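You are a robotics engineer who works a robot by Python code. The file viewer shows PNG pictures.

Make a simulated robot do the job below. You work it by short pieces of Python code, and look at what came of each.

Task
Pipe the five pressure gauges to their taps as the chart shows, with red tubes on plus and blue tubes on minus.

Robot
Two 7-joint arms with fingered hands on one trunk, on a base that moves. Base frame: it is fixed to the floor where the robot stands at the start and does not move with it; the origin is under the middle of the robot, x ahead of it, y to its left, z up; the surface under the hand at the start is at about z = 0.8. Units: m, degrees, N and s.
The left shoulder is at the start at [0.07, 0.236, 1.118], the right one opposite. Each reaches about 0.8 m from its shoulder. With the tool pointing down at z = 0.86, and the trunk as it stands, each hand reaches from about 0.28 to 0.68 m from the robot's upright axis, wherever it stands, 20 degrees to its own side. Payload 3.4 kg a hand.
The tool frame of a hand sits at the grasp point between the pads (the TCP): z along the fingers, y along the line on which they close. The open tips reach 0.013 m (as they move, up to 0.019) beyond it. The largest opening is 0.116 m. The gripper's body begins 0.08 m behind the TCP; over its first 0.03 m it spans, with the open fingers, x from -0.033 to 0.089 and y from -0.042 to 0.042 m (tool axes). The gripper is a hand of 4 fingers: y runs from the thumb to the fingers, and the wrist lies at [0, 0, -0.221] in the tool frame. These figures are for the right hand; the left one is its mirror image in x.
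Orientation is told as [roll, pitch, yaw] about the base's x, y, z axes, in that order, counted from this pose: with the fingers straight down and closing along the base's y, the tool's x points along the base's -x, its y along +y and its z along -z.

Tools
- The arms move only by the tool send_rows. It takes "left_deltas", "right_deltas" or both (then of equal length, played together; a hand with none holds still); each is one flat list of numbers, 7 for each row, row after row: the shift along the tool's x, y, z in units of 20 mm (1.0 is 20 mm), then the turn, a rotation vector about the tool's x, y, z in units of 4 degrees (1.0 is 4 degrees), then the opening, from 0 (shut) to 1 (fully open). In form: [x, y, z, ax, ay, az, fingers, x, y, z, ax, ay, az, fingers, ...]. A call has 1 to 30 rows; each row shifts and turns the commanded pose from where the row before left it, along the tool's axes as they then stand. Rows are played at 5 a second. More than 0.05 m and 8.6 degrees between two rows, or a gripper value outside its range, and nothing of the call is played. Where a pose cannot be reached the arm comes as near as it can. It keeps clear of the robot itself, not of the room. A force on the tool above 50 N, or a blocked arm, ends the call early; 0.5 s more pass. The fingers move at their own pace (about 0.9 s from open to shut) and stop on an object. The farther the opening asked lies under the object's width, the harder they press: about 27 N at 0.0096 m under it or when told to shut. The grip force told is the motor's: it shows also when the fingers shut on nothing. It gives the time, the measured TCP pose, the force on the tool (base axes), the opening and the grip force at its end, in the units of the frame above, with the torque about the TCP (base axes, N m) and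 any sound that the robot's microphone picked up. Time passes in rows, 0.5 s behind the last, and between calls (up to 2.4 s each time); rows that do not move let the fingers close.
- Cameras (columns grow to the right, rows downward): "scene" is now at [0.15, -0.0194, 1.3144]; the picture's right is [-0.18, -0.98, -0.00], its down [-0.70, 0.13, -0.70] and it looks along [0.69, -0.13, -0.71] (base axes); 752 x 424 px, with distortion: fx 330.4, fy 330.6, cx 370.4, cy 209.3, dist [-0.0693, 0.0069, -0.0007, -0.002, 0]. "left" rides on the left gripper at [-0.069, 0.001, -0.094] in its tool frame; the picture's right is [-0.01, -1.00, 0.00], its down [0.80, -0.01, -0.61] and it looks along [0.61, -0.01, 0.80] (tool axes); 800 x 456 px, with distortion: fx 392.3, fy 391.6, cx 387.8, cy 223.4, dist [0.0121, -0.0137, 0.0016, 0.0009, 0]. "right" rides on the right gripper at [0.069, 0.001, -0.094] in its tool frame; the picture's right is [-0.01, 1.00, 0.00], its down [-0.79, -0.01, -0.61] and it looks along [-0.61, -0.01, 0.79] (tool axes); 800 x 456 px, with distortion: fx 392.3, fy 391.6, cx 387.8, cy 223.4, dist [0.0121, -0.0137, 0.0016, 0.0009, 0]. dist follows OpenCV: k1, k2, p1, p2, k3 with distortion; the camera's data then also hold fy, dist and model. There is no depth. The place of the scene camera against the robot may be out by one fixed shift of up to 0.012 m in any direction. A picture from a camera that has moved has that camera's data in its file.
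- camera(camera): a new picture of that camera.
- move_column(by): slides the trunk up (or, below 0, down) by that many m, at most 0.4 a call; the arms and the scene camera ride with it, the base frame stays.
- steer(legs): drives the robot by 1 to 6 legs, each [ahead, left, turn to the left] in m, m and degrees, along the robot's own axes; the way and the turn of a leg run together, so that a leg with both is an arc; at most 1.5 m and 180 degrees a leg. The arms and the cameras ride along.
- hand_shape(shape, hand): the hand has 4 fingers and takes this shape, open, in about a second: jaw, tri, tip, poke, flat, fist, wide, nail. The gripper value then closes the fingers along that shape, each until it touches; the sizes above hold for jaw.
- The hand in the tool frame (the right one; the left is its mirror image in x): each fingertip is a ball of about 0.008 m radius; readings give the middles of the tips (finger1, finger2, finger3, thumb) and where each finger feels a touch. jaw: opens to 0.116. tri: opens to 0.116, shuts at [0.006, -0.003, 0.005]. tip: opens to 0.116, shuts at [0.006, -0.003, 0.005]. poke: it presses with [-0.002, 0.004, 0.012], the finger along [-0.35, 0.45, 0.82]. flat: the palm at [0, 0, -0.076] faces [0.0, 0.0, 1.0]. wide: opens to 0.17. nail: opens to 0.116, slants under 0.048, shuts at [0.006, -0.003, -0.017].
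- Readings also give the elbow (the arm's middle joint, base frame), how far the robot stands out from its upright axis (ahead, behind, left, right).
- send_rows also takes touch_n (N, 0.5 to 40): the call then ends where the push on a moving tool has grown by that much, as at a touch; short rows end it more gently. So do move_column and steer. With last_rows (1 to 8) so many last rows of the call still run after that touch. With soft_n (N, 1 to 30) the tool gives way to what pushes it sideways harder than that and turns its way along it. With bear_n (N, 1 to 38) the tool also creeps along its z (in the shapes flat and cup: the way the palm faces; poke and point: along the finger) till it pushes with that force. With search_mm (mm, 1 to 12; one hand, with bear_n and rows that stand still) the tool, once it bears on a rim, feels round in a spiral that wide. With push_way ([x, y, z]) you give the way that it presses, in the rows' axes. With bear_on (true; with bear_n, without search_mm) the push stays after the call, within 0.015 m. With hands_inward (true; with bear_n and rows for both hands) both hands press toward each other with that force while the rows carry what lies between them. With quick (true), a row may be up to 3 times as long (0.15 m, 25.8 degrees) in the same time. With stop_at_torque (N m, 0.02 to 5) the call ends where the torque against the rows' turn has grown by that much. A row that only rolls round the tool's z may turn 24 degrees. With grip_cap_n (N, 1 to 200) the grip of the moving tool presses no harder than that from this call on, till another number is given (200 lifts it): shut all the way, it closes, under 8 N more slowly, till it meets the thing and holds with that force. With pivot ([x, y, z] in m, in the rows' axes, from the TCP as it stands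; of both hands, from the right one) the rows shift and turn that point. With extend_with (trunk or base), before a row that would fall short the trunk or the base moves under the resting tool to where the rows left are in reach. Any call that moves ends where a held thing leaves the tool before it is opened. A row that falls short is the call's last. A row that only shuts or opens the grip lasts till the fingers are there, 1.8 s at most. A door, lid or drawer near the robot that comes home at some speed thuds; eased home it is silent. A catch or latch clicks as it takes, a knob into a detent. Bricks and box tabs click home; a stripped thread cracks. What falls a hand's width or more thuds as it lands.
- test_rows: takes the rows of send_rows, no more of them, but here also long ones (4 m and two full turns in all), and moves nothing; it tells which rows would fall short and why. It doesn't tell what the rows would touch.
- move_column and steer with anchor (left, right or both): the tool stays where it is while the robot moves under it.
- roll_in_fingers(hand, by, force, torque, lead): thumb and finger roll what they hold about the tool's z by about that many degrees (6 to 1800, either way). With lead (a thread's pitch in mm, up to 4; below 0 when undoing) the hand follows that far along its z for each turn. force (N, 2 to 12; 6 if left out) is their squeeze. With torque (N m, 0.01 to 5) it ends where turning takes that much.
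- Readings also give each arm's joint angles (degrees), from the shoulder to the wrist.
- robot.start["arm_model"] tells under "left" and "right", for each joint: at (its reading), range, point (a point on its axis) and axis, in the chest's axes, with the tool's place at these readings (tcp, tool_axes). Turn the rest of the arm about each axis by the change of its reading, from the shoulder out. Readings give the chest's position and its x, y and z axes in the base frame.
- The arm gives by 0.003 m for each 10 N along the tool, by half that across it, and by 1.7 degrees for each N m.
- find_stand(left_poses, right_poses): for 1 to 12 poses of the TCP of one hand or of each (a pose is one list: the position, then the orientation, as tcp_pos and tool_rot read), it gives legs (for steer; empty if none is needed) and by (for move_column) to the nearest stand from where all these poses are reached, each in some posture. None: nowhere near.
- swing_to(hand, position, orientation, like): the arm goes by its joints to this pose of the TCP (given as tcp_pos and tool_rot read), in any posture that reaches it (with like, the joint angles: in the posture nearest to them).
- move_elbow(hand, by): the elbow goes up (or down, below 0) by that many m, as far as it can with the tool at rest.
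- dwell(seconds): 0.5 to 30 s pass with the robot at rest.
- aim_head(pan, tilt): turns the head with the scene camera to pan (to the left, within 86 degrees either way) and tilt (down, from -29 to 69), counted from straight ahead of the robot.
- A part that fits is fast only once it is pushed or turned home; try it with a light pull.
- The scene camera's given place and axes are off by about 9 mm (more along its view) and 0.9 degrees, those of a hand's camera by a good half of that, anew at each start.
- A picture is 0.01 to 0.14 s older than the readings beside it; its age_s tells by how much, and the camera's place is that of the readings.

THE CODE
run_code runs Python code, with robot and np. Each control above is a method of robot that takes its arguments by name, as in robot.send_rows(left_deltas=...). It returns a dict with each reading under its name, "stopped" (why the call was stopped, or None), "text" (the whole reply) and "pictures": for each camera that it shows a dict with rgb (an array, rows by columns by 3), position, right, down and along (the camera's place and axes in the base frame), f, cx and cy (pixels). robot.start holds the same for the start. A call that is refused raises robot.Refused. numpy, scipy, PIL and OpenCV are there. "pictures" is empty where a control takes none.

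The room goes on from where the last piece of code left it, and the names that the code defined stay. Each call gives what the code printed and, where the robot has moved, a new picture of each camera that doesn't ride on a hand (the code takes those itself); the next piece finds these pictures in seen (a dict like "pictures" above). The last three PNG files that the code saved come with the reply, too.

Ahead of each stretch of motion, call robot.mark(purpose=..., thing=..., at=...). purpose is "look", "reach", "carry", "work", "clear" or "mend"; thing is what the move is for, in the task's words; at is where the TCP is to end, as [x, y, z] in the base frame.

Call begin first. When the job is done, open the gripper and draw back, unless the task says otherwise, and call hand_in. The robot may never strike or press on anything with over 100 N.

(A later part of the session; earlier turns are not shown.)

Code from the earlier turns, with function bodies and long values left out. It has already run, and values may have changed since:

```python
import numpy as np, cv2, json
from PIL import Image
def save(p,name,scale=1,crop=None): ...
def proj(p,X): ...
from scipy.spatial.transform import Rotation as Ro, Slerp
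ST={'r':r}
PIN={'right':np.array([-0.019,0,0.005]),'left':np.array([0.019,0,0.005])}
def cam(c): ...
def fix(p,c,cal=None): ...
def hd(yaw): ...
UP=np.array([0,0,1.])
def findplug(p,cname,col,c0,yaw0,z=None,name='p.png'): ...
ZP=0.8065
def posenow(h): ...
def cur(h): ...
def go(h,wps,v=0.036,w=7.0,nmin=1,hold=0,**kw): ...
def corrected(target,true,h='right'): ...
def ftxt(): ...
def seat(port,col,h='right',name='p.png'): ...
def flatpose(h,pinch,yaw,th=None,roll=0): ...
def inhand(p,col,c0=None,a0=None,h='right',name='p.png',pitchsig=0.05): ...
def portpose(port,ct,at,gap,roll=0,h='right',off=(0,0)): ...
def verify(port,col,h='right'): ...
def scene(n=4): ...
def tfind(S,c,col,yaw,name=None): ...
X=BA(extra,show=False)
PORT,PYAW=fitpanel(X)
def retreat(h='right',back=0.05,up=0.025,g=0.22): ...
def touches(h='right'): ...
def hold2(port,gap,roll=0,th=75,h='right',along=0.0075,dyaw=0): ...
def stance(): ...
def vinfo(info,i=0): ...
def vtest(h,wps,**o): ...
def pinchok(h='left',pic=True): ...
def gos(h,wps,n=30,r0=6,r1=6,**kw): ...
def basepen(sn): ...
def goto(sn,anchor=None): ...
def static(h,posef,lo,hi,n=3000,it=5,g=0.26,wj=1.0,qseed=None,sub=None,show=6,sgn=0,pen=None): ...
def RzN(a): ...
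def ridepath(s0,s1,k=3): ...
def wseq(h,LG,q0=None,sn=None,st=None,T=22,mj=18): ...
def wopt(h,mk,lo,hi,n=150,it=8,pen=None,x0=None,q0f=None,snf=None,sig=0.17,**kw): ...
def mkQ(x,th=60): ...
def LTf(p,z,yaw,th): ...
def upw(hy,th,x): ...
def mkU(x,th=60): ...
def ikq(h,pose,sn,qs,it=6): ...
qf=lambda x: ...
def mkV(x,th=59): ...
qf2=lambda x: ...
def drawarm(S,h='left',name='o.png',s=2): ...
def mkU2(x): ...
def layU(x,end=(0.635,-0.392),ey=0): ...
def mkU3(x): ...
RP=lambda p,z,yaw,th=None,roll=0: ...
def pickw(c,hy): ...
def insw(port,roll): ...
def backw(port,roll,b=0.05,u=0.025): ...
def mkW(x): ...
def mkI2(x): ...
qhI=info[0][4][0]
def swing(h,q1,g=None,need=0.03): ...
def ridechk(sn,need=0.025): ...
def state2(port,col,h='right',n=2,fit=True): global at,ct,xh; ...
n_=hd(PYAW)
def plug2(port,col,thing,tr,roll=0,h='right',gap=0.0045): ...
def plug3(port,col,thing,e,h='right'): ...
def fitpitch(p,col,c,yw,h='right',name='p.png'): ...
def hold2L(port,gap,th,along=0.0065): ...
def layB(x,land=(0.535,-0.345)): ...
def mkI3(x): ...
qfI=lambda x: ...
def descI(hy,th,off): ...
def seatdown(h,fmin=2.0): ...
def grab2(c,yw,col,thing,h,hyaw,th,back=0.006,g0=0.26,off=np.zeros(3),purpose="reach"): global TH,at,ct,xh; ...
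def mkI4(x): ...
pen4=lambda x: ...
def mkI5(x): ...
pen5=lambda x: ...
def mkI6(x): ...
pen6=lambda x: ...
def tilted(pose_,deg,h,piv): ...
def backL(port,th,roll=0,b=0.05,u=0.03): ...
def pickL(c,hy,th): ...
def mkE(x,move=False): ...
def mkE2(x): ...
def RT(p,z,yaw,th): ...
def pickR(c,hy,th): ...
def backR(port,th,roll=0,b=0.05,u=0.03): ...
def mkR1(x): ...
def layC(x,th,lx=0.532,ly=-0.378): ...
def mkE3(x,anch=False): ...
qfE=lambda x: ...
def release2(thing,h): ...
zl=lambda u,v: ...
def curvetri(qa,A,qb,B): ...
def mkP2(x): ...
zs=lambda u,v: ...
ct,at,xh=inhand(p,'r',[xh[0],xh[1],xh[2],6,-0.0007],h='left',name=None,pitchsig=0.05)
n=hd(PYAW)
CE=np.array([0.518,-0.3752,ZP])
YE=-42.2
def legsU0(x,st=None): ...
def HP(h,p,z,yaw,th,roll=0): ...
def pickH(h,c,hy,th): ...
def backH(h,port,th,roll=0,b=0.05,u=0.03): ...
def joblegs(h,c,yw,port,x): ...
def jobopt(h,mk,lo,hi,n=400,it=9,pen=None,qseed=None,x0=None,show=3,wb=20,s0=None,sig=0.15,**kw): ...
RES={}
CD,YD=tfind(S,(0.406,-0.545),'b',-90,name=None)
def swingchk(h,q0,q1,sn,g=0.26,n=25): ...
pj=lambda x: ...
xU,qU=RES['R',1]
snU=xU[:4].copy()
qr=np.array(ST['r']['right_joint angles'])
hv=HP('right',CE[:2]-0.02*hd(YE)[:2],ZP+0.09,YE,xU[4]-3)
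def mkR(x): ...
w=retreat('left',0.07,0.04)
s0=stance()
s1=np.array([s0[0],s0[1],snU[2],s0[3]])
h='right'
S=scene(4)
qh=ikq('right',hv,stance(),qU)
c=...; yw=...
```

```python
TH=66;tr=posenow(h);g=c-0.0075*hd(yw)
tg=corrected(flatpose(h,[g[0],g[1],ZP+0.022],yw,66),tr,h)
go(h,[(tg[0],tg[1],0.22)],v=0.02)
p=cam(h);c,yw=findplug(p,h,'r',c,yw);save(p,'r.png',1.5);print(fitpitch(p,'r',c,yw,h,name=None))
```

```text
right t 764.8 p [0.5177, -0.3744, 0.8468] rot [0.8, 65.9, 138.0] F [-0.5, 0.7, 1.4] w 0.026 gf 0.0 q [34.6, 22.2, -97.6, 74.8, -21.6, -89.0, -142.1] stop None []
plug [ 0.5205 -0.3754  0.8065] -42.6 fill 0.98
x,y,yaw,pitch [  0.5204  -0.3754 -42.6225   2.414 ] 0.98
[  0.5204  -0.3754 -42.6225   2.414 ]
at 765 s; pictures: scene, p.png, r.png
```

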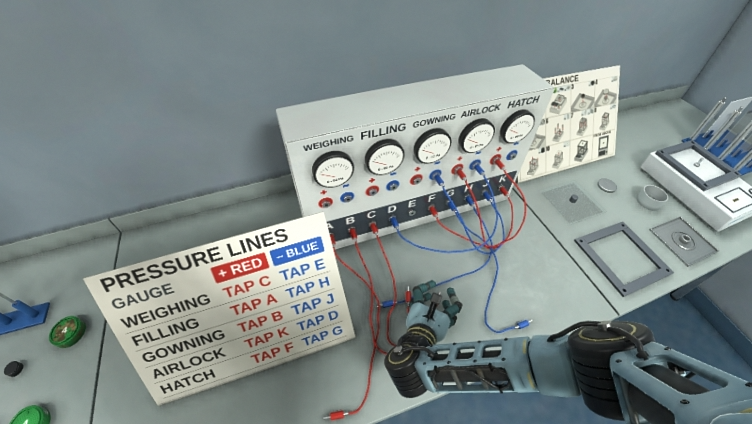

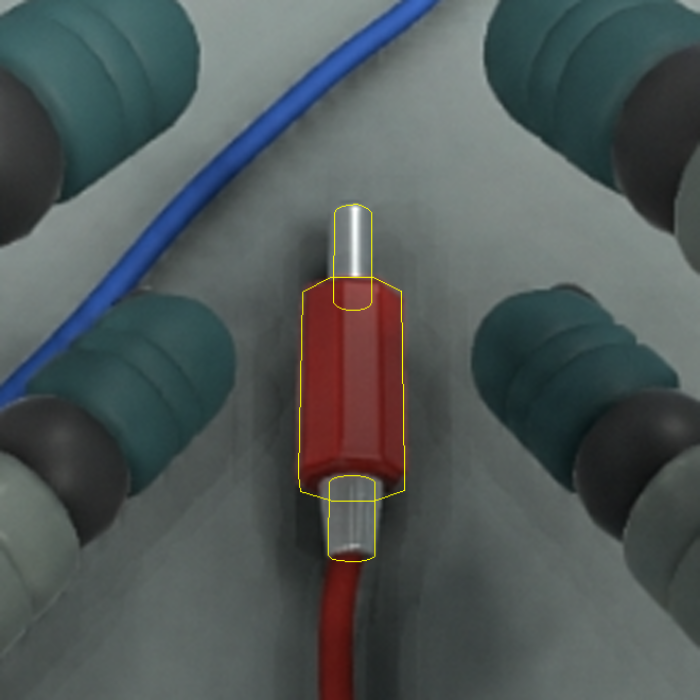

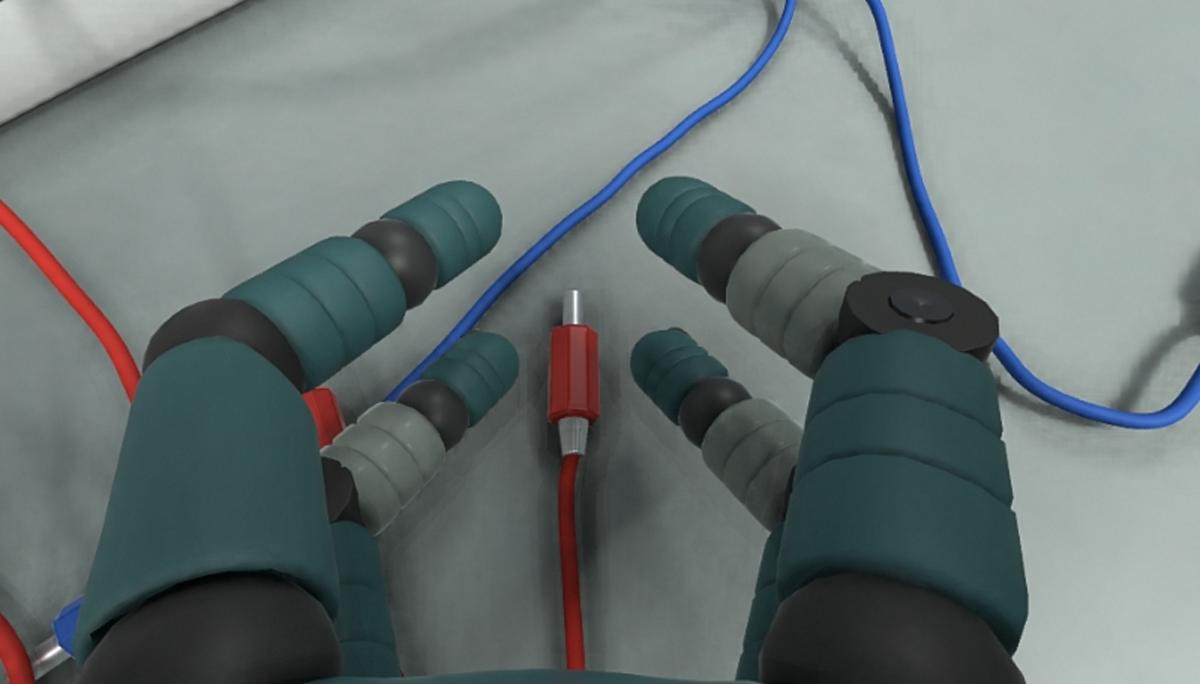

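```python
ok=grab2(c,yw,'r',"free plug of the red tube from tap C",h,yw,66,back=0.0068,g0=0.22);print(ok)
if ok:
    t,R=cur(h);robot.mark(purpose="carry",thing="red tube's plug to WEIGHING plus",at=list(hold2('U0',0.03,88,67)[0]))
    go(h,[(t+UP*0.03,R)],v=0.012);p=cam(h);ct,at,xh=inhand(p,'r',xh,h=h);save(p,'r.png',1.5);print(pinchok(h,False))
```

```text
right t 767.3 p [0.5169, -0.3731, 0.827] rot [0.0, 65.7, 137.3] F [-0.5, -0.7, 2.7] w 0.0264 gf 0.0 q [33.3, 19.3, -97.9, 68.2, -22.2, -85.9, -139.7] stop stopped in row 10 (right hand): the force on the tool changed by as much as was asked; the commanded pose now lies on the row's line, as far along as the tool got ['right_touch: [-, [-0.0231, 0.0219, 0.015], [-0.0233, -0.0226, 0.0138], -]', "stopped in row 10 (right hand): the force on the tool changed by as much as was asked; the commanded pose now lies on the row's line, as far along as the tool got"]
right t 769.2 p [0.5168, -0.3734, 0.8269] rot [0.1, 65.7, 137.4] F [0.4, 0.2, 2.2] w 0.0034 gf 26.8 q [33.3, 19.3, -97.9, 68.2, -22.2, -85.9, -139.7] stop None ['right_touch: [-, [-0.0182, 0.0077, 0.0053], [-0.0187, -0.0069, 0.0051], -]']
z 0.807625765950901 0.8075257690847613
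in hand: along,lat,yaw,pitch,up [ 0.0063 -0.     -1.2023  0.3011 -0.0007] fill 0.96
pinch width 0.0229 contact offset mm [0.3 0.4 0.4]
True
right t 770.6 p [0.5153, -0.3733, 0.8549] rot [0.0, 65.7, 137.3] F [-0.6, -0.3, 0.3] w 0.0034 gf 27.5 q [35.0, 23.7, -97.2, 77.9, -21.5, -90.1, -143.0] stop None ['right_touch: [-, [-0.0187, 0.0071, 0.004], [-0.0189, -0.0071, 0.0042], -]']
in hand: along,lat,yaw,pitch,up [ 0.0063  0.     -1.344   0.3005 -0.0007] fill 0.96
pinch width 0.0229 contact offset mm [-0.  -0.  -0.7]
True
at 771 s; pictures: scene, p.png, r.png
```

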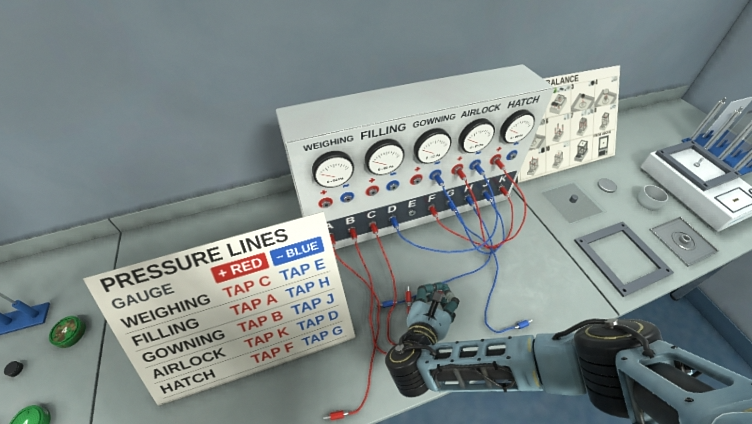

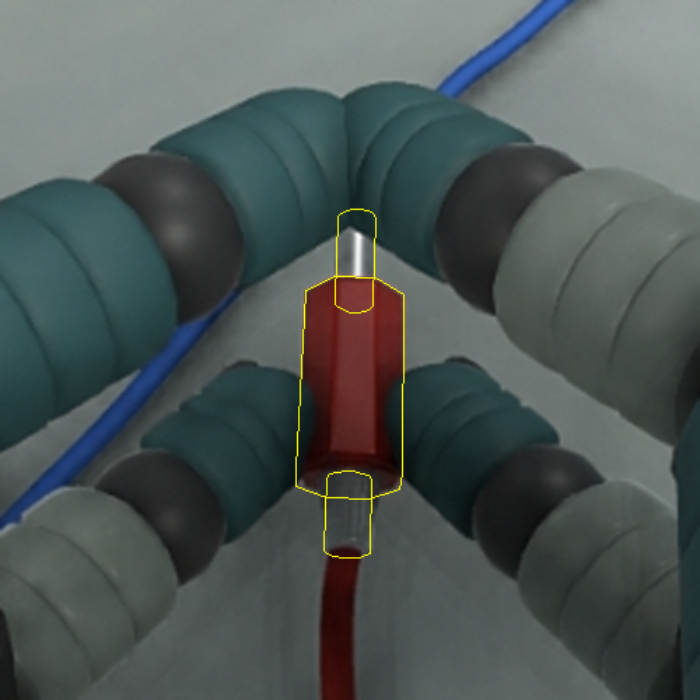

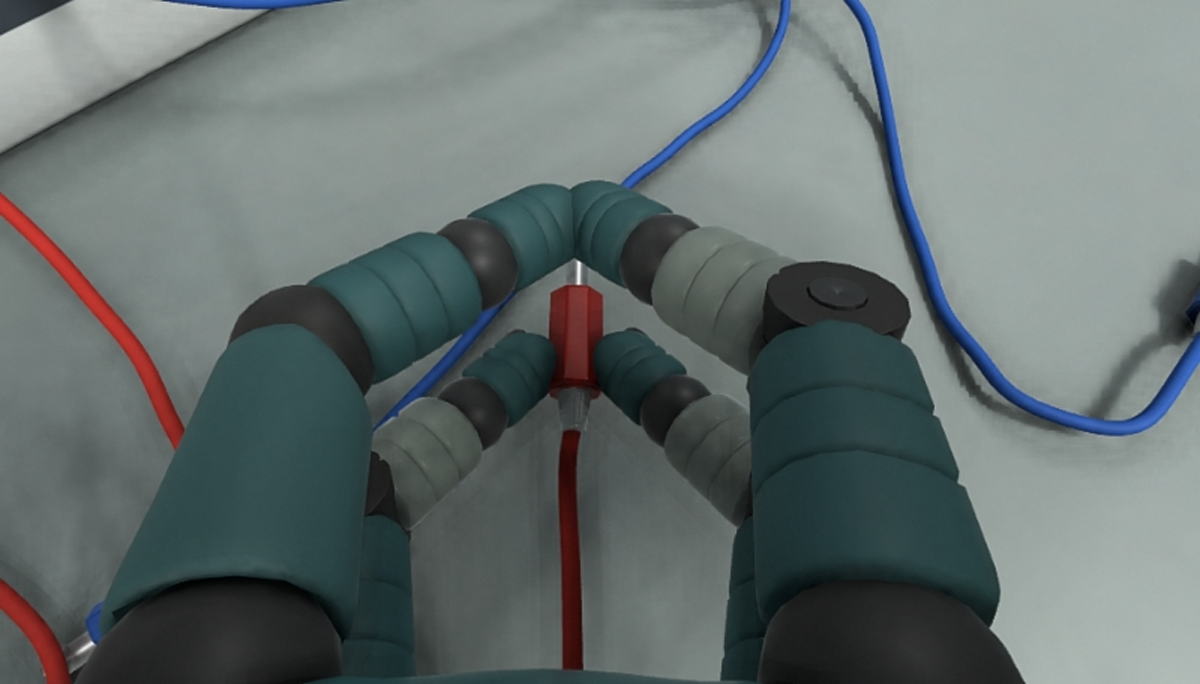

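```python
def mkc(x):
    roll=x[5]
    return [('rows',[HP(h,x[:2],x[2],yw+(PYAW-yw)*x[3],66,roll*x[4]),portpose('U0',ct,at,0.035,roll,h)],{'g':0,'want':0.025}),
            ('rows',[portpose('U0',ct,at,-0.004,roll,h),tilted2(portpose('U0',ct,at,-0.0133,roll,h),4,h,roll)],{'g':0,'skip':('panel','gauges'),'want':0.025}),
            ('rows',backH(h,'U0',70,roll,0.04,0.03),{'g':0.2,'skip':('panel','gauges')})]
def tilted2(pose_,deg,h,roll):
    t,R=pose_;ax=Ro.from_rotvec(hd(PYAW)*np.radians(roll)).apply(hd(PYAW-90));D=Ro.from_rotvec(ax*np.radians(deg)).as_matrix();pv=R@PIN[h];return t+pv-D@pv,D@R
xc=wopt(h,mkc,[0.52,-0.37,0.90,0.2,0.1,84],[0.6,-0.26,0.99,0.9,0.8,92],n=80,it=5)
wc=mkc(xc)[0][1];print(vtest(h,wc,g=0))
```

```text
score -6.0 x [0.598, -0.312, 0.974, 0.701, 0.719, 92.0]
  marg 26 err 0.0000 spd 13 len 14 [44, 24, -92, 67, -94, -39, -24] {'chart': 0.024}
  marg 38 err 0.0000 spd 14 len 1 [46, 15, -90, 53, -93, -38, -20] {'chart': 0.021}
  marg 38 err 0.0000 spd 13 len 1 [42, 26, -89, 69, -90, -38, -27] {'chart': 0.022}
  marg 30 err 0.0000 spd 13 len 14 [44, 24, -92, 67, -94, -39, -24] {'chart': 0.024}
16 ['every row is in reach']
True
at 771 s; pictures: scene
```

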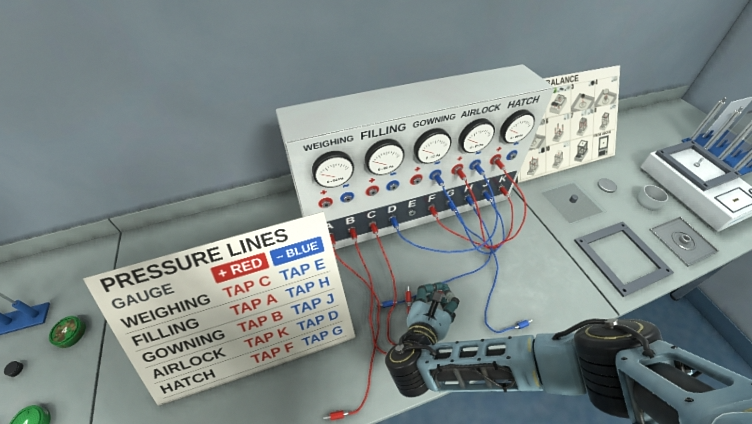

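```python
S=scene(4);q=fix(S,'scene');im=cv2.resize(S['rgb'][150:400,230:480],None,fx=4,fy=4,interpolation=cv2.INTER_CUBIC)
for k in ('cTR','cBR','cBack','pTL','U0','U1'):
    u=(np.array(proj(q,X[k])).ravel()-[230,150]+0.5)*4-0.5;cv2.drawMarker(im,tuple(u.round().astype(int)),(255,0,255),0,18,1)
Image.fromarray(im).save('s.png')
```

```text
at 771 s; pictures: s.png
```

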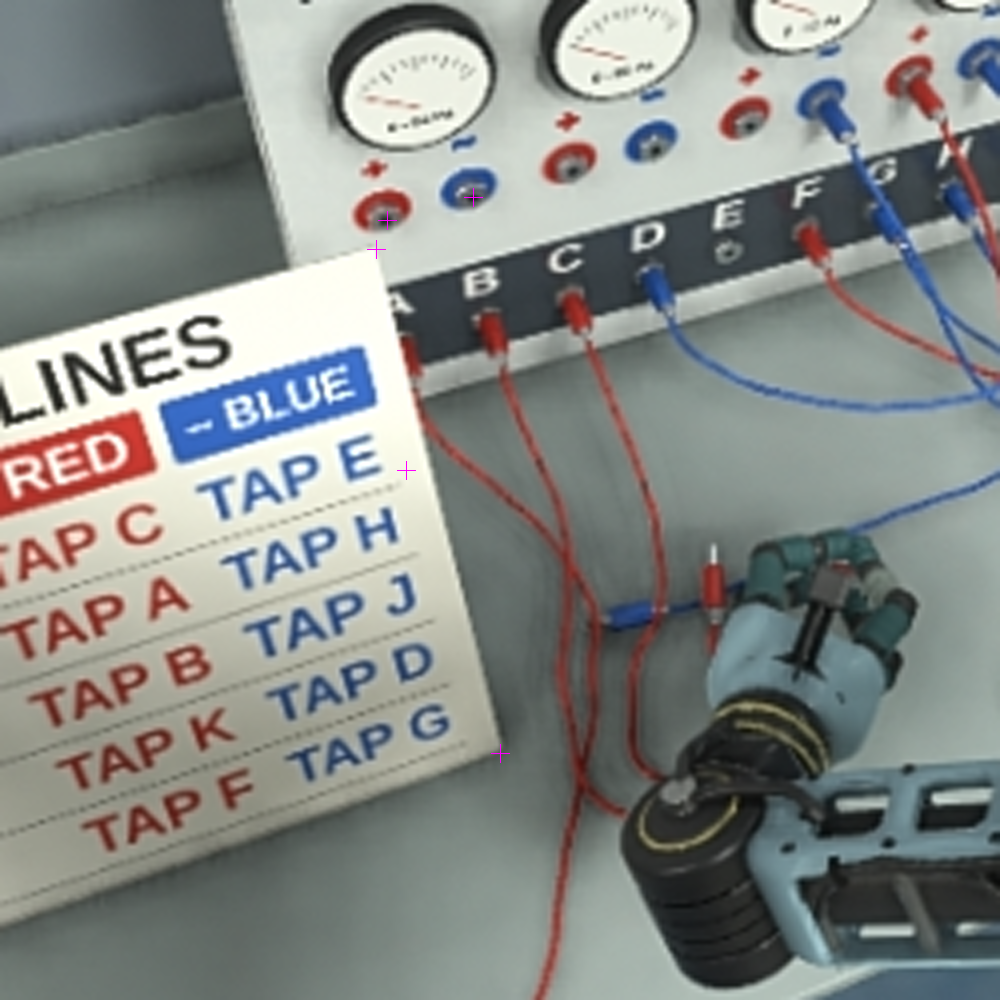

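```python
ROLL=90;xc[5]=ROLL;xc[:3]=[0.575,-0.32,0.965];wc=mkc(xc)[0][1]
if vtest(h,wc,g=0,need=0.015):
    gos(h,wc,n=24,r0=4,r1=5)
    p,tr,e=state2('U0','r',h);save(p,'r.png',1.5);print(pinchok(h,False))
```

```text
marg 31 err 0.0000 spd 12 len 14 [45, 25, -93, 68, -91, -39, -27] {'chart': 0.023}
16 ['every row is in reach']
right t 776.1 p [0.6655, -0.2011, 0.9912] rot [-91.0, 0.1, 116.7] F [0.0, 0.1, -0.4] w 0.0033 gf 27.4 q [45.1, 25.9, -92.9, 70.0, -92.2, -38.7, -27.2] stop None ['right_touch: [-, [-0.018, 0.0073, 0.0039], [-0.0194, -0.0065, 0.0038], -]']
in hand: along,lat,yaw,pitch,up [ 0.0065 -0.0004  0.8909  0.3053 -0.0007] fill 0.95
locate ['U0', 'letA0.98'] shift mm [-2.5  0.1 -0.3] rot [0.06 0.1  0.02] res px 0.75
gap,lat,up [36.6 -1.5  0.8] ang [-0.1  2. ] F [0.0, 0.1, -0.4]
pinch width 0.0229 contact offset mm [ 0.1  0.4 -0.9]
True
at 776 s; pictures: scene, p.png, r.png
```

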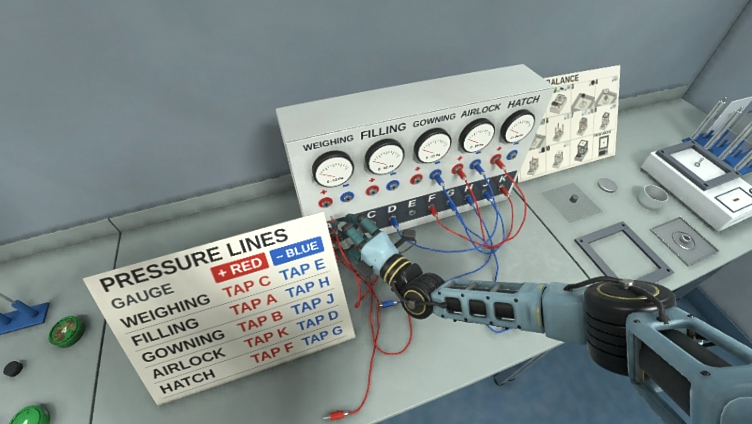

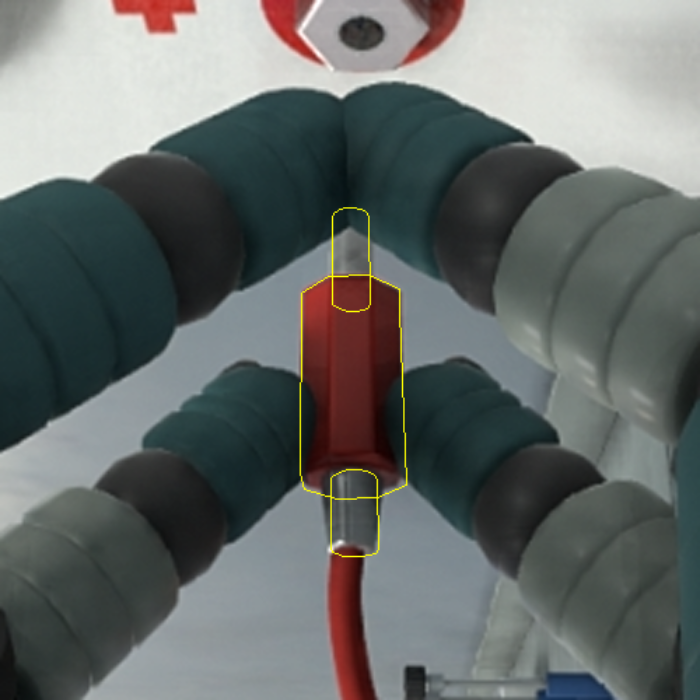

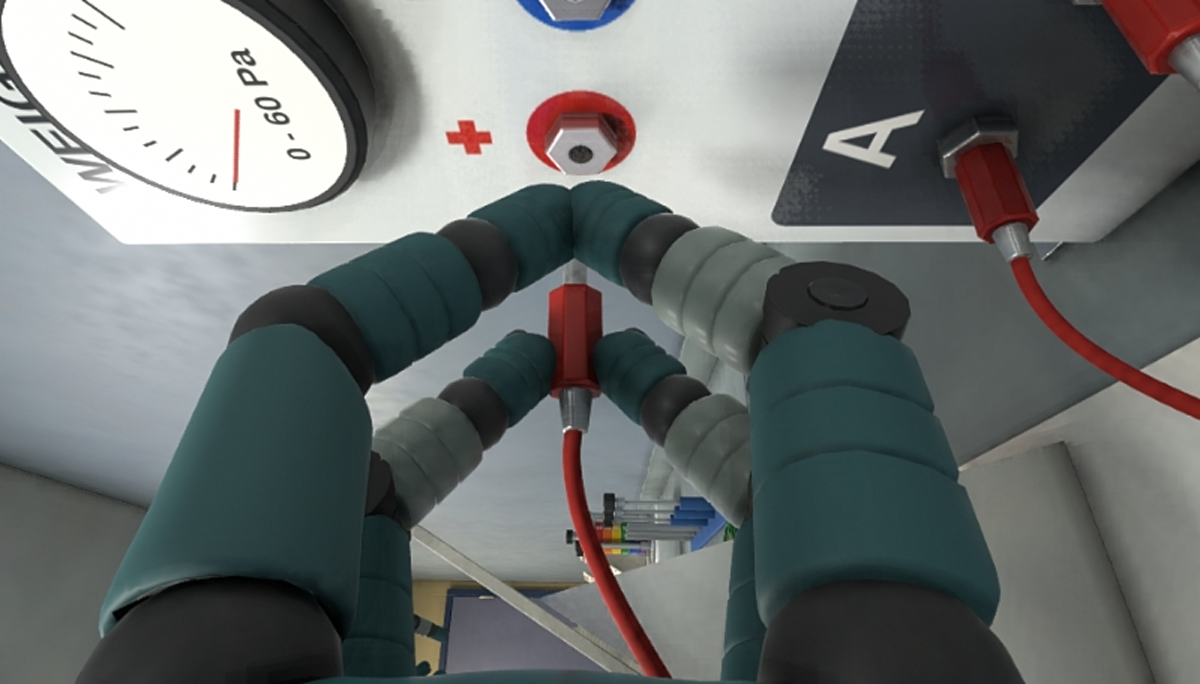

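```python
def stage1(port,col,thing,tr,roll,h,gap=0.0045):
    n=hd(PYAW);tg=portpose(port,ct,at,gap,roll,h);full=corrected(tg,tr,h)
    go(h,[(tg[0]+0.6*(full[0]-tg[0]),Slerp([0,1],Ro.from_matrix([tg[1],full[1]]))(0.6).as_matrix())],v=0.012);p,tr,e=state2(port,col,h)
    for k in range(2):
        if max(abs(e[1]),abs(e[2]))<1.5 or max(abs(e[1]),abs(e[2]))>5 or e[0]<1.5: break
        t,R=cur(h);go(h,[(t-0.8*(e[1]*hd(PYAW+90)+e[2]*UP)/1000+n*max(0,e[0]/1000-0.0035),R)],v=0.004);p,tr,e=state2(port,col,h)
    if not(abs(e[1])<1.7 and abs(e[2])<1.7 and e[0]>0.5): print('NOT LINED UP');return None
    t,R=cur(h);lat=-0.7*(e[1]*hd(PYAW+90)+e[2]*UP)/1000;gap=e[0]/1000
    robot.mark(purpose="work",thing=thing,at=list(t+n*(gap+0.0133)))
    go(h,[(t+lat+n*max(0.0005,gap-0.002),R),(t+lat+n*(gap+0.0055),R)],v=0.0032,touch_n=6)
    p,tr,e=state2(port,col,h);save(p,h[0]+'.png',1.5)
    if e[0]>-2.8: print('NOT IN THE HOLE');return None
    return e
def stage2(port,col,e,roll,h,tilt=0):
    n=hd(PYAW);t,R=cur(h);F0=max(0,-np.array(ST['r'][h+'_contact_force'])@n);d=0.0133+e[0]/1000+0.008
    w=[(t+n*d,R)]
    if tilt: p1=tilted2((t+n*0.003,R),tilt,h,roll);w=[p1,(p1[0]+n*(d-0.003),p1[1])]
    go(h,w,v=0.0032,touch_n=float(max(14,23-F0)));snap=any('snap' in l for l in ftxt());print(ftxt());p,g=seat(port,col,h)
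    if not snap or g>2: print('NOT SEATED');return False
    return verify(port,col,h)
e=stage1('U0','r',"red tube's plug into WEIGHING plus",tr,ROLL,h)
```

```text
right t 777.3 p [0.6972, -0.2001, 0.9872] rot [-89.4, -0.2, 116.7] F [0.3, 0.4, -0.2] w 0.0033 gf 26.7 q [48.1, 21.0, -93.5, 61.4, -93.7, -35.5, -21.1] stop None ['right_touch: [-, [-0.019, 0.0067, 0.0043], [-0.0189, -0.0061, 0.004], -]']
in hand: along,lat,yaw,pitch,up [ 0.0063 -0.0004  1.2182  0.3085 -0.0007] fill 0.94
locate ['U1', 'letA0.99'] shift mm [-1.3  0.4 -1.1] rot [0.15 0.11 0.07] res px 1.0
gap,lat,up [ 4.4 -1.1 -1.9] ang [-0.   0.5] F [0.3, 0.4, -0.2]
right t 777.8 p [0.6982, -0.1988, 0.9883] rot [-89.4, -0.2, 116.6] F [0.7, 0.5, -0.9] w 0.0033 gf 26.6 q [48.1, 20.8, -93.4, 61.3, -93.6, -35.4, -21.3] stop None ['right_touch: [-, [-0.0185, 0.0068, 0.0039], [-0.0191, -0.0058, 0.0039], -]']
in hand: along,lat,yaw,pitch,up [ 0.0063 -0.0004  0.9791  0.3116 -0.0007] fill 0.94
locate ['U1', 'letA0.99'] shift mm [-1.6  1.6 -0. ] rot [0.13 0.08 0.06] res px 0.7
gap,lat,up [ 4.  -0.3 -1.9] ang [0.1 0.2] F [0.7, 0.5, -0.9]
right t 778.5 p [0.6995, -0.1976, 0.9904] rot [-89.1, -0.3, 116.7] F [-0.4, -0.4, 0.1] w 0.0033 gf 26.6 q [48.3, 21.0, -93.0, 61.9, -92.9, -34.7, -21.9] stop None ['right_touch: [-, [-0.0172, 0.0069, 0.0038], [-0.0191, -0.0059, 0.0036], -]']
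in hand: along,lat,yaw,pitch,up [ 0.0063 -0.0004  0.8644  0.3146 -0.0007] fill 0.94
locate ['U1', 'letA0.99'] shift mm [ 0.3  0.5 -0.8] rot [0.14 0.06 0.05] res px 0.55
gap,lat,up [ 2.8  0.4 -0.1] ang [-0.1 -0.3] F [-0.4, -0.4, 0.1]
right t 779.7 p [0.7053, -0.197, 0.99] rot [-88.9, -0.6, 116.7] F [-2.3, -0.5, -0.7] w 0.0033 gf 27.0 q [48.9, 20.0, -93.4, 60.1, -93.6, -34.3, -20.3] stop None ['right_touch: [-, [-0.0179, 0.0068, 0.0048], [-0.0193, -0.0061, 0.0042], -]']
in hand: along,lat,yaw,pitch,up [ 0.0061 -0.0004  0.8893  0.321  -0.0007] fill 0.93
locate ['U1', 'letA0.98'] shift mm [-2.   0.2 -1. ] rot [0.1  0.09 0.05] res px 0.65
gap,lat,up [-2.4  0.8  0.3] ang [ 0.  -0.3] F [-2.3, -0.5, -0.7]
NOT IN THE HOLE
at 780 s; pictures: scene, p.png, r.png
```

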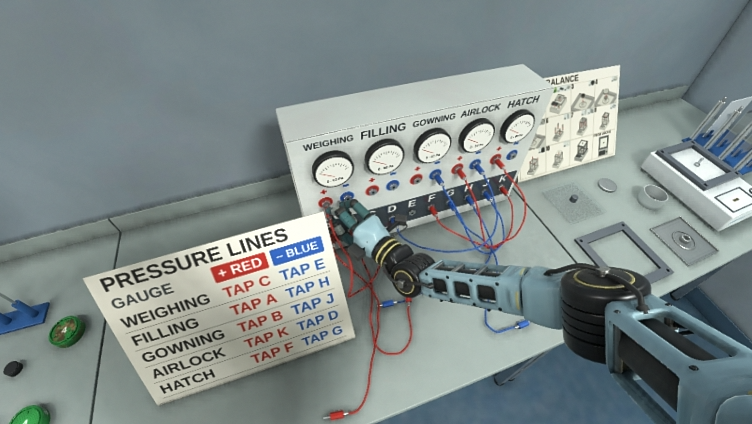

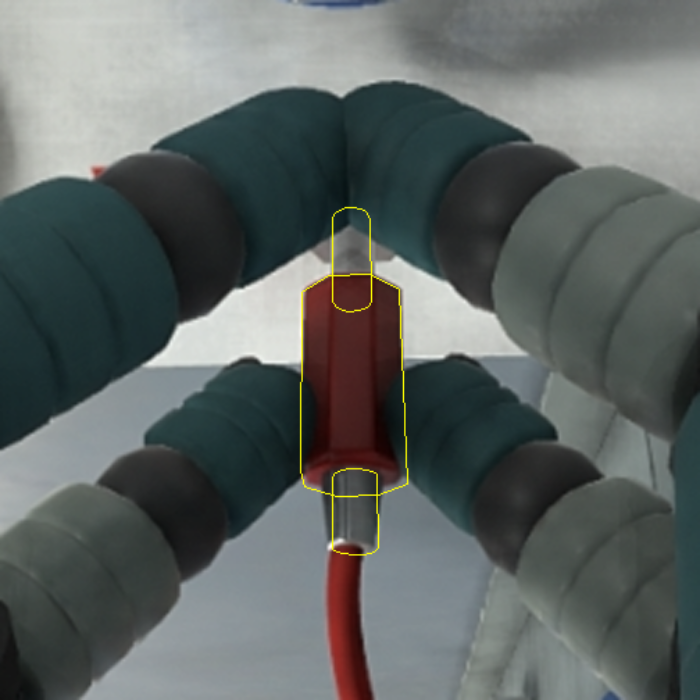

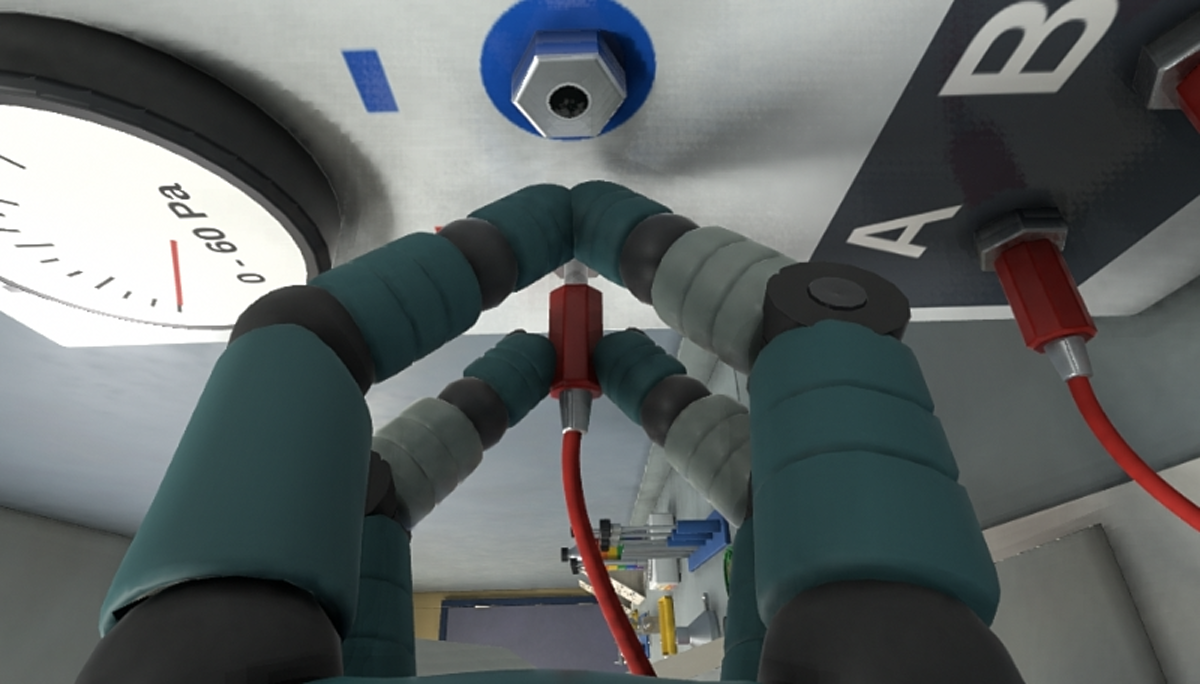

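```python
t,R=cur(h)
go(h,[(t+n*0.0045-hd(PYAW+90)*0.0005,R)],v=0.0028,touch_n=6)
p,tr,e=state2('U0','r',h,n=3);save(p,'z.png',5,(320,120,450,300))
```

```text
right t 780.6 p [0.709, -0.198, 0.9916] rot [-88.9, -0.6, 116.8] F [-5.6, -0.9, 0.0] w 0.0033 gf 27.2 q [49.5, 19.1, -93.8, 58.3, -94.4, -34.2, -18.5] stop None ['right_touch: [-, [-0.018, 0.007, 0.0048], [-0.0189, -0.006, 0.0044], -]']
in hand: along,lat,yaw,pitch,up [ 0.006  -0.0005  0.8896  0.3265 -0.0007] fill 0.93
locate ['U1'] shift mm [-1.9  1.9 -0.1] rot [ 0.  0. -0.] res px 0.1
gap,lat,up [-7.   0.2  0.1] ang [ 0.1 -0.3] F [-5.6, -0.9, 0.0]
at 781 s; pictures: scene, p.png, z.png
```

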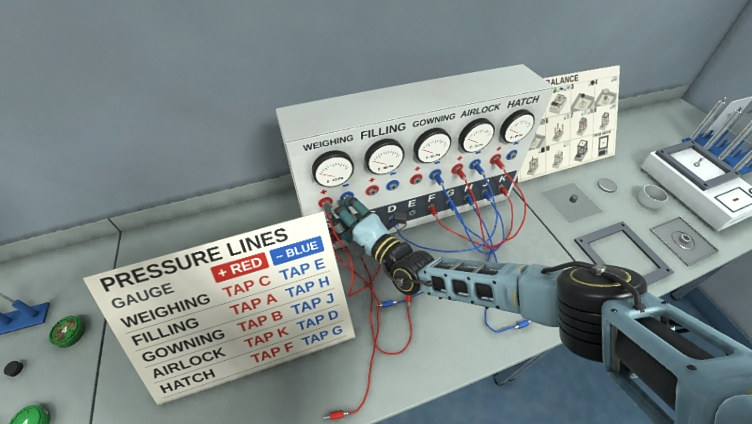

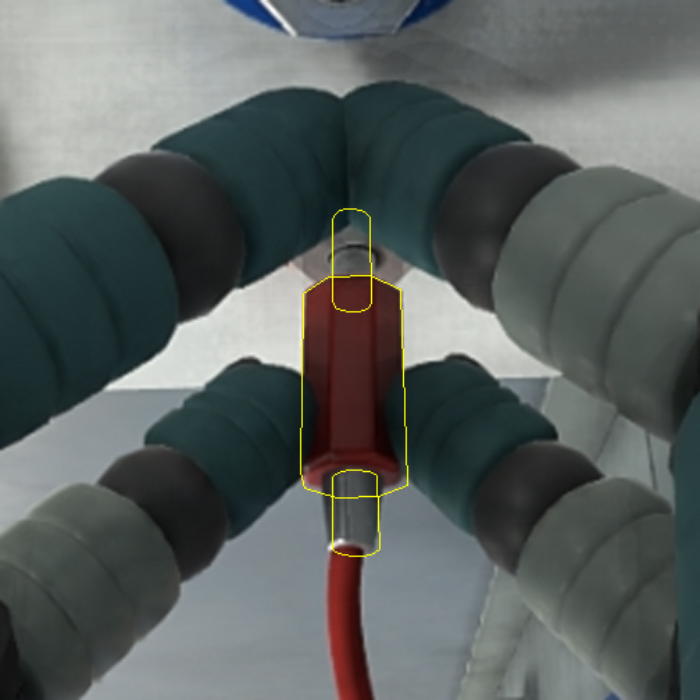

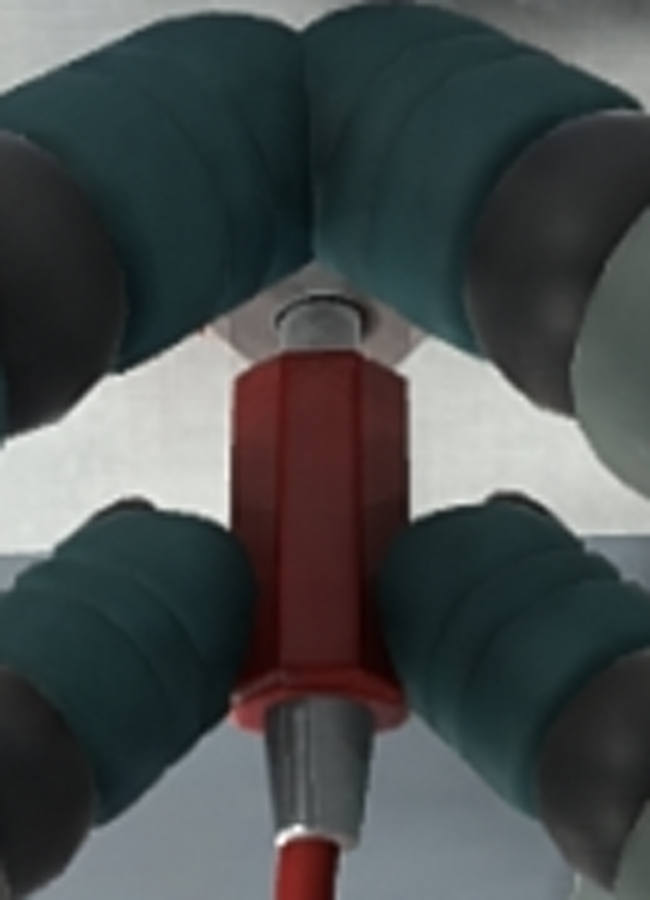

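```python
ok=stage2('U0','r',e,ROLL,h,tilt=4.5);print(touches(h))
```

```text
right t 782.2 p [0.715, -0.1976, 0.9899] rot [-88.9, -0.3, 113.0] F [-16.5, -1.5, -0.5] w 0.0034 gf 26.9 q [47.6, 16.5, -90.5, 56.1, -90.3, -34.2, -24.6] stop None ['right_touch: [-, [-0.0184, 0.0064, 0.0039], [-0.0189, -0.0062, 0.0041], -]']
['heard: snap']
body to nut mm -2.7 fill 0.95 F [-16.5, -1.5, -0.5] T [-0.03, -0.04, 0.33]
right t 783.5 p [0.7133, -0.1978, 0.9904] rot [-88.9, -0.2, 112.3] F [2.8, -1.3, -0.3] w 0.0034 gf 26.7 q [46.5, 17.9, -89.1, 59.3, -88.3, -34.4, -28.6] stop None ['right_touch: [-, [-0.0184, 0.0074, 0.0043], [-0.0187, -0.0058, 0.0041], -]']
[]
body to nut mm -3.2 fill 0.95 F [2.8, -1.3, -0.3] T [0.0, -0.03, 0.0]
OK U0
[None, [-0.0184, 0.0074, 0.0043], [-0.0187, -0.0058, 0.0041], None]
at 784 s; pictures: scene, p.png
```

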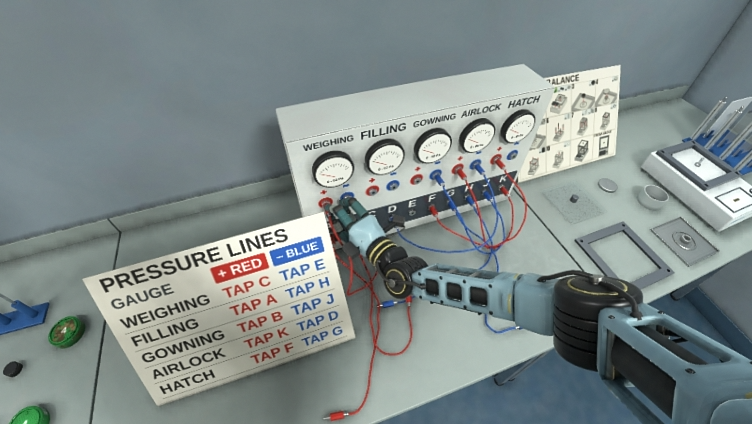

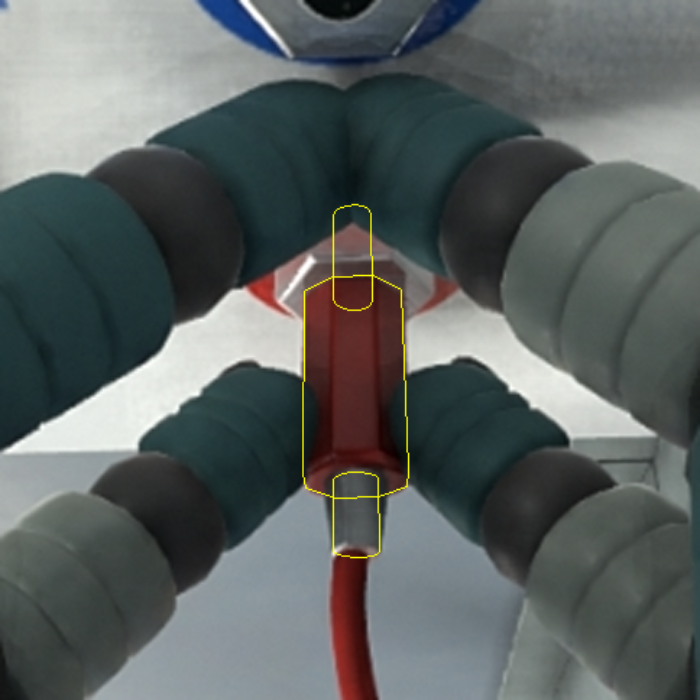

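```python
S=scene(4);CD,YD=tfind(S,CD,'b',YD,name=None)
lo9=[0.0,-0.4,1.2,-35,64,-25,0.46,-0.72,0.88,0.2,0,0];hi9=[0.24,0.0,1.425,25,68,25,0.66,-0.5,1.0,1,1,1]
RES['9R',1]=jobopt('right',lambda x:joblegs('right',CD,YD,'U9',x),lo9,hi9,n=300,it=8,wb=8,qseed=RES['9R'][1],x0=np.clip(RES['9R'][0],lo9,hi9),mj=22)
RES['9R',2]=jobopt('right',lambda x:joblegs('right',CD,YD,'U9',x),lo9,hi9,n=400,it=8,wb=8,mj=22)
```

```text
plug [ 0.4092 -0.5429  0.8065] -66.2 fill 0.04
right score -2.6 x [0.201, -0.077, 1.401, -6.531, 64.926, 0.163, 0.567, -0.638, 0.884, 0.711, 0.187, 0.345] q0 [-12, 52, -58, 98, -34, -90, -131]
  marg 25 err 0.0000 spd 15 len 1 [-7, 40, -60, 76, -38, -83, -124] {'table': 0.029}
  marg 26 err 0.0000 spd 15 len 12 [37, 69, -81, 59, -134, -27, -51] {'gauges': 0.03}
  marg 22 err 0.0000 spd 11 len 1 [45, 61, -85, 48, -141, -27, -43] {}
  marg 22 err 0.0000 spd 15 len 1 [39, 73, -81, 65, -134, -24, -51] {}
right score -2.7 x [0.105, -0.147, 1.391, 5.749, 67.208, 5.638, 0.529, -0.673, 0.91, 0.986, 0.948, 0.326] q0 [-27, 25, -24, 96, 127, 86, 30]
  marg 29 err 0.0000 spd 15 len 1 [-18, 19, -27, 73, 122, 80, 41] {'table': 0.025}
  marg 25 err 0.0000 spd 14 len 15 [7, 69, -43, 63, 46, 20, 127] {'gauges': 0.031}
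  marg 31 err 0.0000 spd 14 len 1 [25, 63, -55, 51, 33, 20, 140] {}
  marg 32 err 0.0000 spd 15 len 1 [5, 74, -41, 68, 49, 19, 126] {}
at 784 s; pictures: none, as the robot has not moved
```

```python
CD=np.array([0.4047,-0.540,ZP]);YD=-87.1
RES['9R',1]=jobopt('right',lambda x:joblegs('right',CD,YD,'U9',x),lo9,hi9,n=300,it=8,wb=8,qseed=RES['9R'][1],x0=np.clip(RES['9R'][0],lo9,hi9),mj=22)
RES['9R',2]=jobopt('right',lambda x:joblegs('right',CD,YD,'U9',x),lo9,hi9,n=400,it=8,wb=8,mj=22)
```

```text
right score -3.0 x [0.211, -0.097, 1.405, -3.2, 64.37, -2.531, 0.618, -0.636, 0.906, 0.854, 0.111, 0.442] q0 [-28, 23, -22, 95, -47, -91, -145]
  marg 24 err 0.0000 spd 15 len 1 [-19, 17, -24, 72, -50, -84, -135] {'table': 0.03}
  marg 26 err 0.0000 spd 15 len 15 [8, 74, -51, 70, -128, -22, -65] {'gauges': 0.029}
  marg 23 err 0.0000 spd 11 len 1 [22, 67, -58, 62, -140, -19, -54] {}
  marg 23 err 0.0000 spd 15 len 1 [6, 78, -48, 76, -123, -20, -67] {}
right score -3.4 x [0.125, -0.022, 1.306, 24.196, 65.174, -11.46, 0.637, -0.647, 0.951, 0.883, 0.514, 0.892] q0 [7, 88, -88, 115, 23, -90, -88]
  marg 24 err 0.0000 spd 11 len 1 [5, 74, -88, 98, 22, -89, -88] {'table': 0.029}
  marg 22 err 0.0000 spd 11 len 14 [-2, 97, -87, 57, -85, -54, -58] {'gauges': 0.03}
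  marg 46 err 0.0000 spd 11 len 1 [1, 92, -80, 48, -95, -47, -52] {}
  marg 44 err 0.0000 spd 14 len 1 [-1, 102, -88, 63, -85, -54, -59] {}
at 784 s; pictures: none, as the robot has not moved
```

```python
x9,q9=RES['9R',1];sn9=x9[:4].copy()
ret=[w[:2] for w in retreat(h,0.045,0.04)]
def mk9(x):
    hov,L=joblegs('right',CD,YD,'U9',x9)
    return [('rows',ret+[HP(h,x[:2],x[2],x[3],x[4],x[5])],{'g':0.24,'skip':('panel','gauges')}),('to',sn9),('rows',[hov],{'g':0.24})]+L
xr=wopt(h,mk9,[0.25,-0.56,0.9,-90,45,-10],[0.55,-0.3,1.05,-10,75,60],n=120,it=7,mj=20)
```

```text
score -27.1 x [0.377, -0.3, 0.9, -32.61, 75.0, 59.684]
  marg 20 err 0.0000 spd 16 len 10 [5, 37, -91, 97, -73, -94, -88] {'chart': 0.03}
  marg 20 err 0.0000 spd 0 len 7 [5, 37, -91, 97, -73, -94, -88] {}
  marg 9 err 0.0000 spd 6 len 11 [0, 47, -67, 94, -10, -105, -118] {}
  marg 9 err 0.0000 spd 15 len 1 [2, 35, -69, 72, -13, -97, -115] {'table': 0.03}
  marg 11 err 0.0000 spd 15 len 15 [34, 76, -85, 70, -112, -28, -72] {'gauges': 0.029}
  marg 44 err 0.0000 spd 7 len 1 [40, 70, -86, 62, -119, -24, -65] {}
  marg 44 err 0.0000 spd 12 len 1 [36, 81, -84, 76, -111, -25, -73] {}
at 784 s; pictures: none, as the robot has not moved
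```

```python
s0=stance()
t,R=cur(h);ret=ret+[(t-n_*0.085+hd(PYAW-90)*0.07,R)]
sc,info=wseq(h,[[('rows',ret,{'g':0.24,'skip':('panel','gauges')}),('to',[s0[0],s0[1],sn9[2],s0[3]])]]);vinfo(info);qb=info[-1][4][0]
hv=HP(h,CD[:2]-0.02*hd(YD)[:2],ZP+0.085,YD,x9[4]-2);qh=ikq(h,hv,sn9,q9);print(qh.round())
swingchk(h,qb,qh,[s0[0],s0[1],sn9[2],s0[3]])
sc,info=wseq(h,[[('to',sn9)]+joblegs('right',CD,YD,'U9',x9)[1]],q0=qh,sn=[s0[0],s0[1],sn9[2],s0[3]]);vinfo(info);print(basepen(sn9))
```

```text
marg 41 err 0.0000 spd 11 len 3 [40, 39, -89, 83, -88, -39, -32] {'chart': 0.022}
  marg 57 err 0.0000 spd 0 len 1 [40, 39, -89, 83, -88, -39, -32] {}
[ -31.   23.  -22.  101.  -48.  -94. -148.]
{'panel': 0.089, 'gauges': 0.071, 'chart': 0.081}
  tcp [ 0.63  -0.269  1.05 ] z [ 0.93  0.38 -0.01] elbow [ 0.24 -0.51  1.23]
  tcp [ 0.622 -0.28   1.056] z [0.98 0.21 0.05] elbow [ 0.22 -0.5   1.21]
  tcp [ 0.608 -0.308  1.05 ] z [1.   0.   0.04] elbow [ 0.19 -0.49  1.19]
  tcp [ 0.584 -0.347  1.033] z [ 0.97 -0.22 -0.01] elbow [ 0.17 -0.48  1.17]
  tcp [ 0.546 -0.393  1.007] z [ 0.89 -0.45 -0.12] elbow [ 0.13 -0.47  1.16]
  tcp [ 0.49  -0.439  0.975] z [ 0.73 -0.64 -0.24] elbow [ 0.1  -0.45  1.16]
  tcp [ 0.418 -0.482  0.945] z [ 0.51 -0.78 -0.35] elbow [ 0.07 -0.44  1.16]
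  tcp [ 0.331 -0.517  0.921] z [ 0.24 -0.87 -0.44] elbow [ 0.03 -0.43  1.16]
  tcp [ 0.233 -0.542  0.911] z [-0.05 -0.88 -0.46] elbow [-0.01 -0.42  1.17]
  marg 20 err 0.0000 spd 0 len 5 [-30, 23, -21, 100, -47, -94, -147] {}
  marg 21 err 0.0000 spd 14 len 2 [-19, 17, -24, 72, -50, -84, -135] {'table': 0.03}
  marg 26 err 0.0000 spd 15 len 15 [8, 74, -51, 70, -128, -22, -65] {'gauges': 0.029}
  marg 23 err 0.0000 spd 11 len 1 [22, 67, -58, 62, -140, -19, -54] {}
  marg 23 err 0.0000 spd 15 len 1 [6, 78, -48, 76, -123, -20, -67] {}
0
at 784 s; pictures: none, as the robot has not moved
```

```python
release2("red tube's plug in WEIGHING plus",h)
t,R=cur(h);w=retreat(h,0.045,0.04);w.append((t-n_*0.085+hd(PYAW-90)*0.07,R,0.26));go(h,w,v=0.022)
robot.mark(purpose="reach",thing="free plug of the blue tube from tap G",at=list(hv[0]))
s0=stance();goto([s0[0],s0[1],sn9[2],s0[3]])
if swing(h,qh):
    S=scene(4);save(S,'s.png',2);c1,y1=tfind(S,CD,'b',YD,name=None);print(ridechk(sn9))
```

```text
right t 785.1 p [0.7114, -0.1971, 0.9904] rot [-88.9, -0.2, 112.3] F [-0.4, -0.4, 0.2] w 0.0261 gf 0.0 q [46.3, 18.3, -89.0, 59.8, -88.1, -34.4, -28.9] stop None []
right t 787.0 p [0.6288, -0.2709, 0.9908] rot [-88.9, -0.4, 112.3] F [-0.5, 0.0, 1.0] w 0.0303 gf 0.2 q [41.0, 39.7, -90.0, 83.6, -88.3, -39.2, -32.6] stop None []
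column None 1.2999999999999545
stance [ 0.086 -0.096  1.406 -9.3  ]
{'gauges': 0.073}
None [-30.0, 24.6, -23.1, 101.1, -46.7, -95.9, -146.6]
plug [ 0.4053 -0.54    0.8065] -86.2 fill 0.88
left {}
right {}
True
at 791 s; pictures: scene, s.png
```

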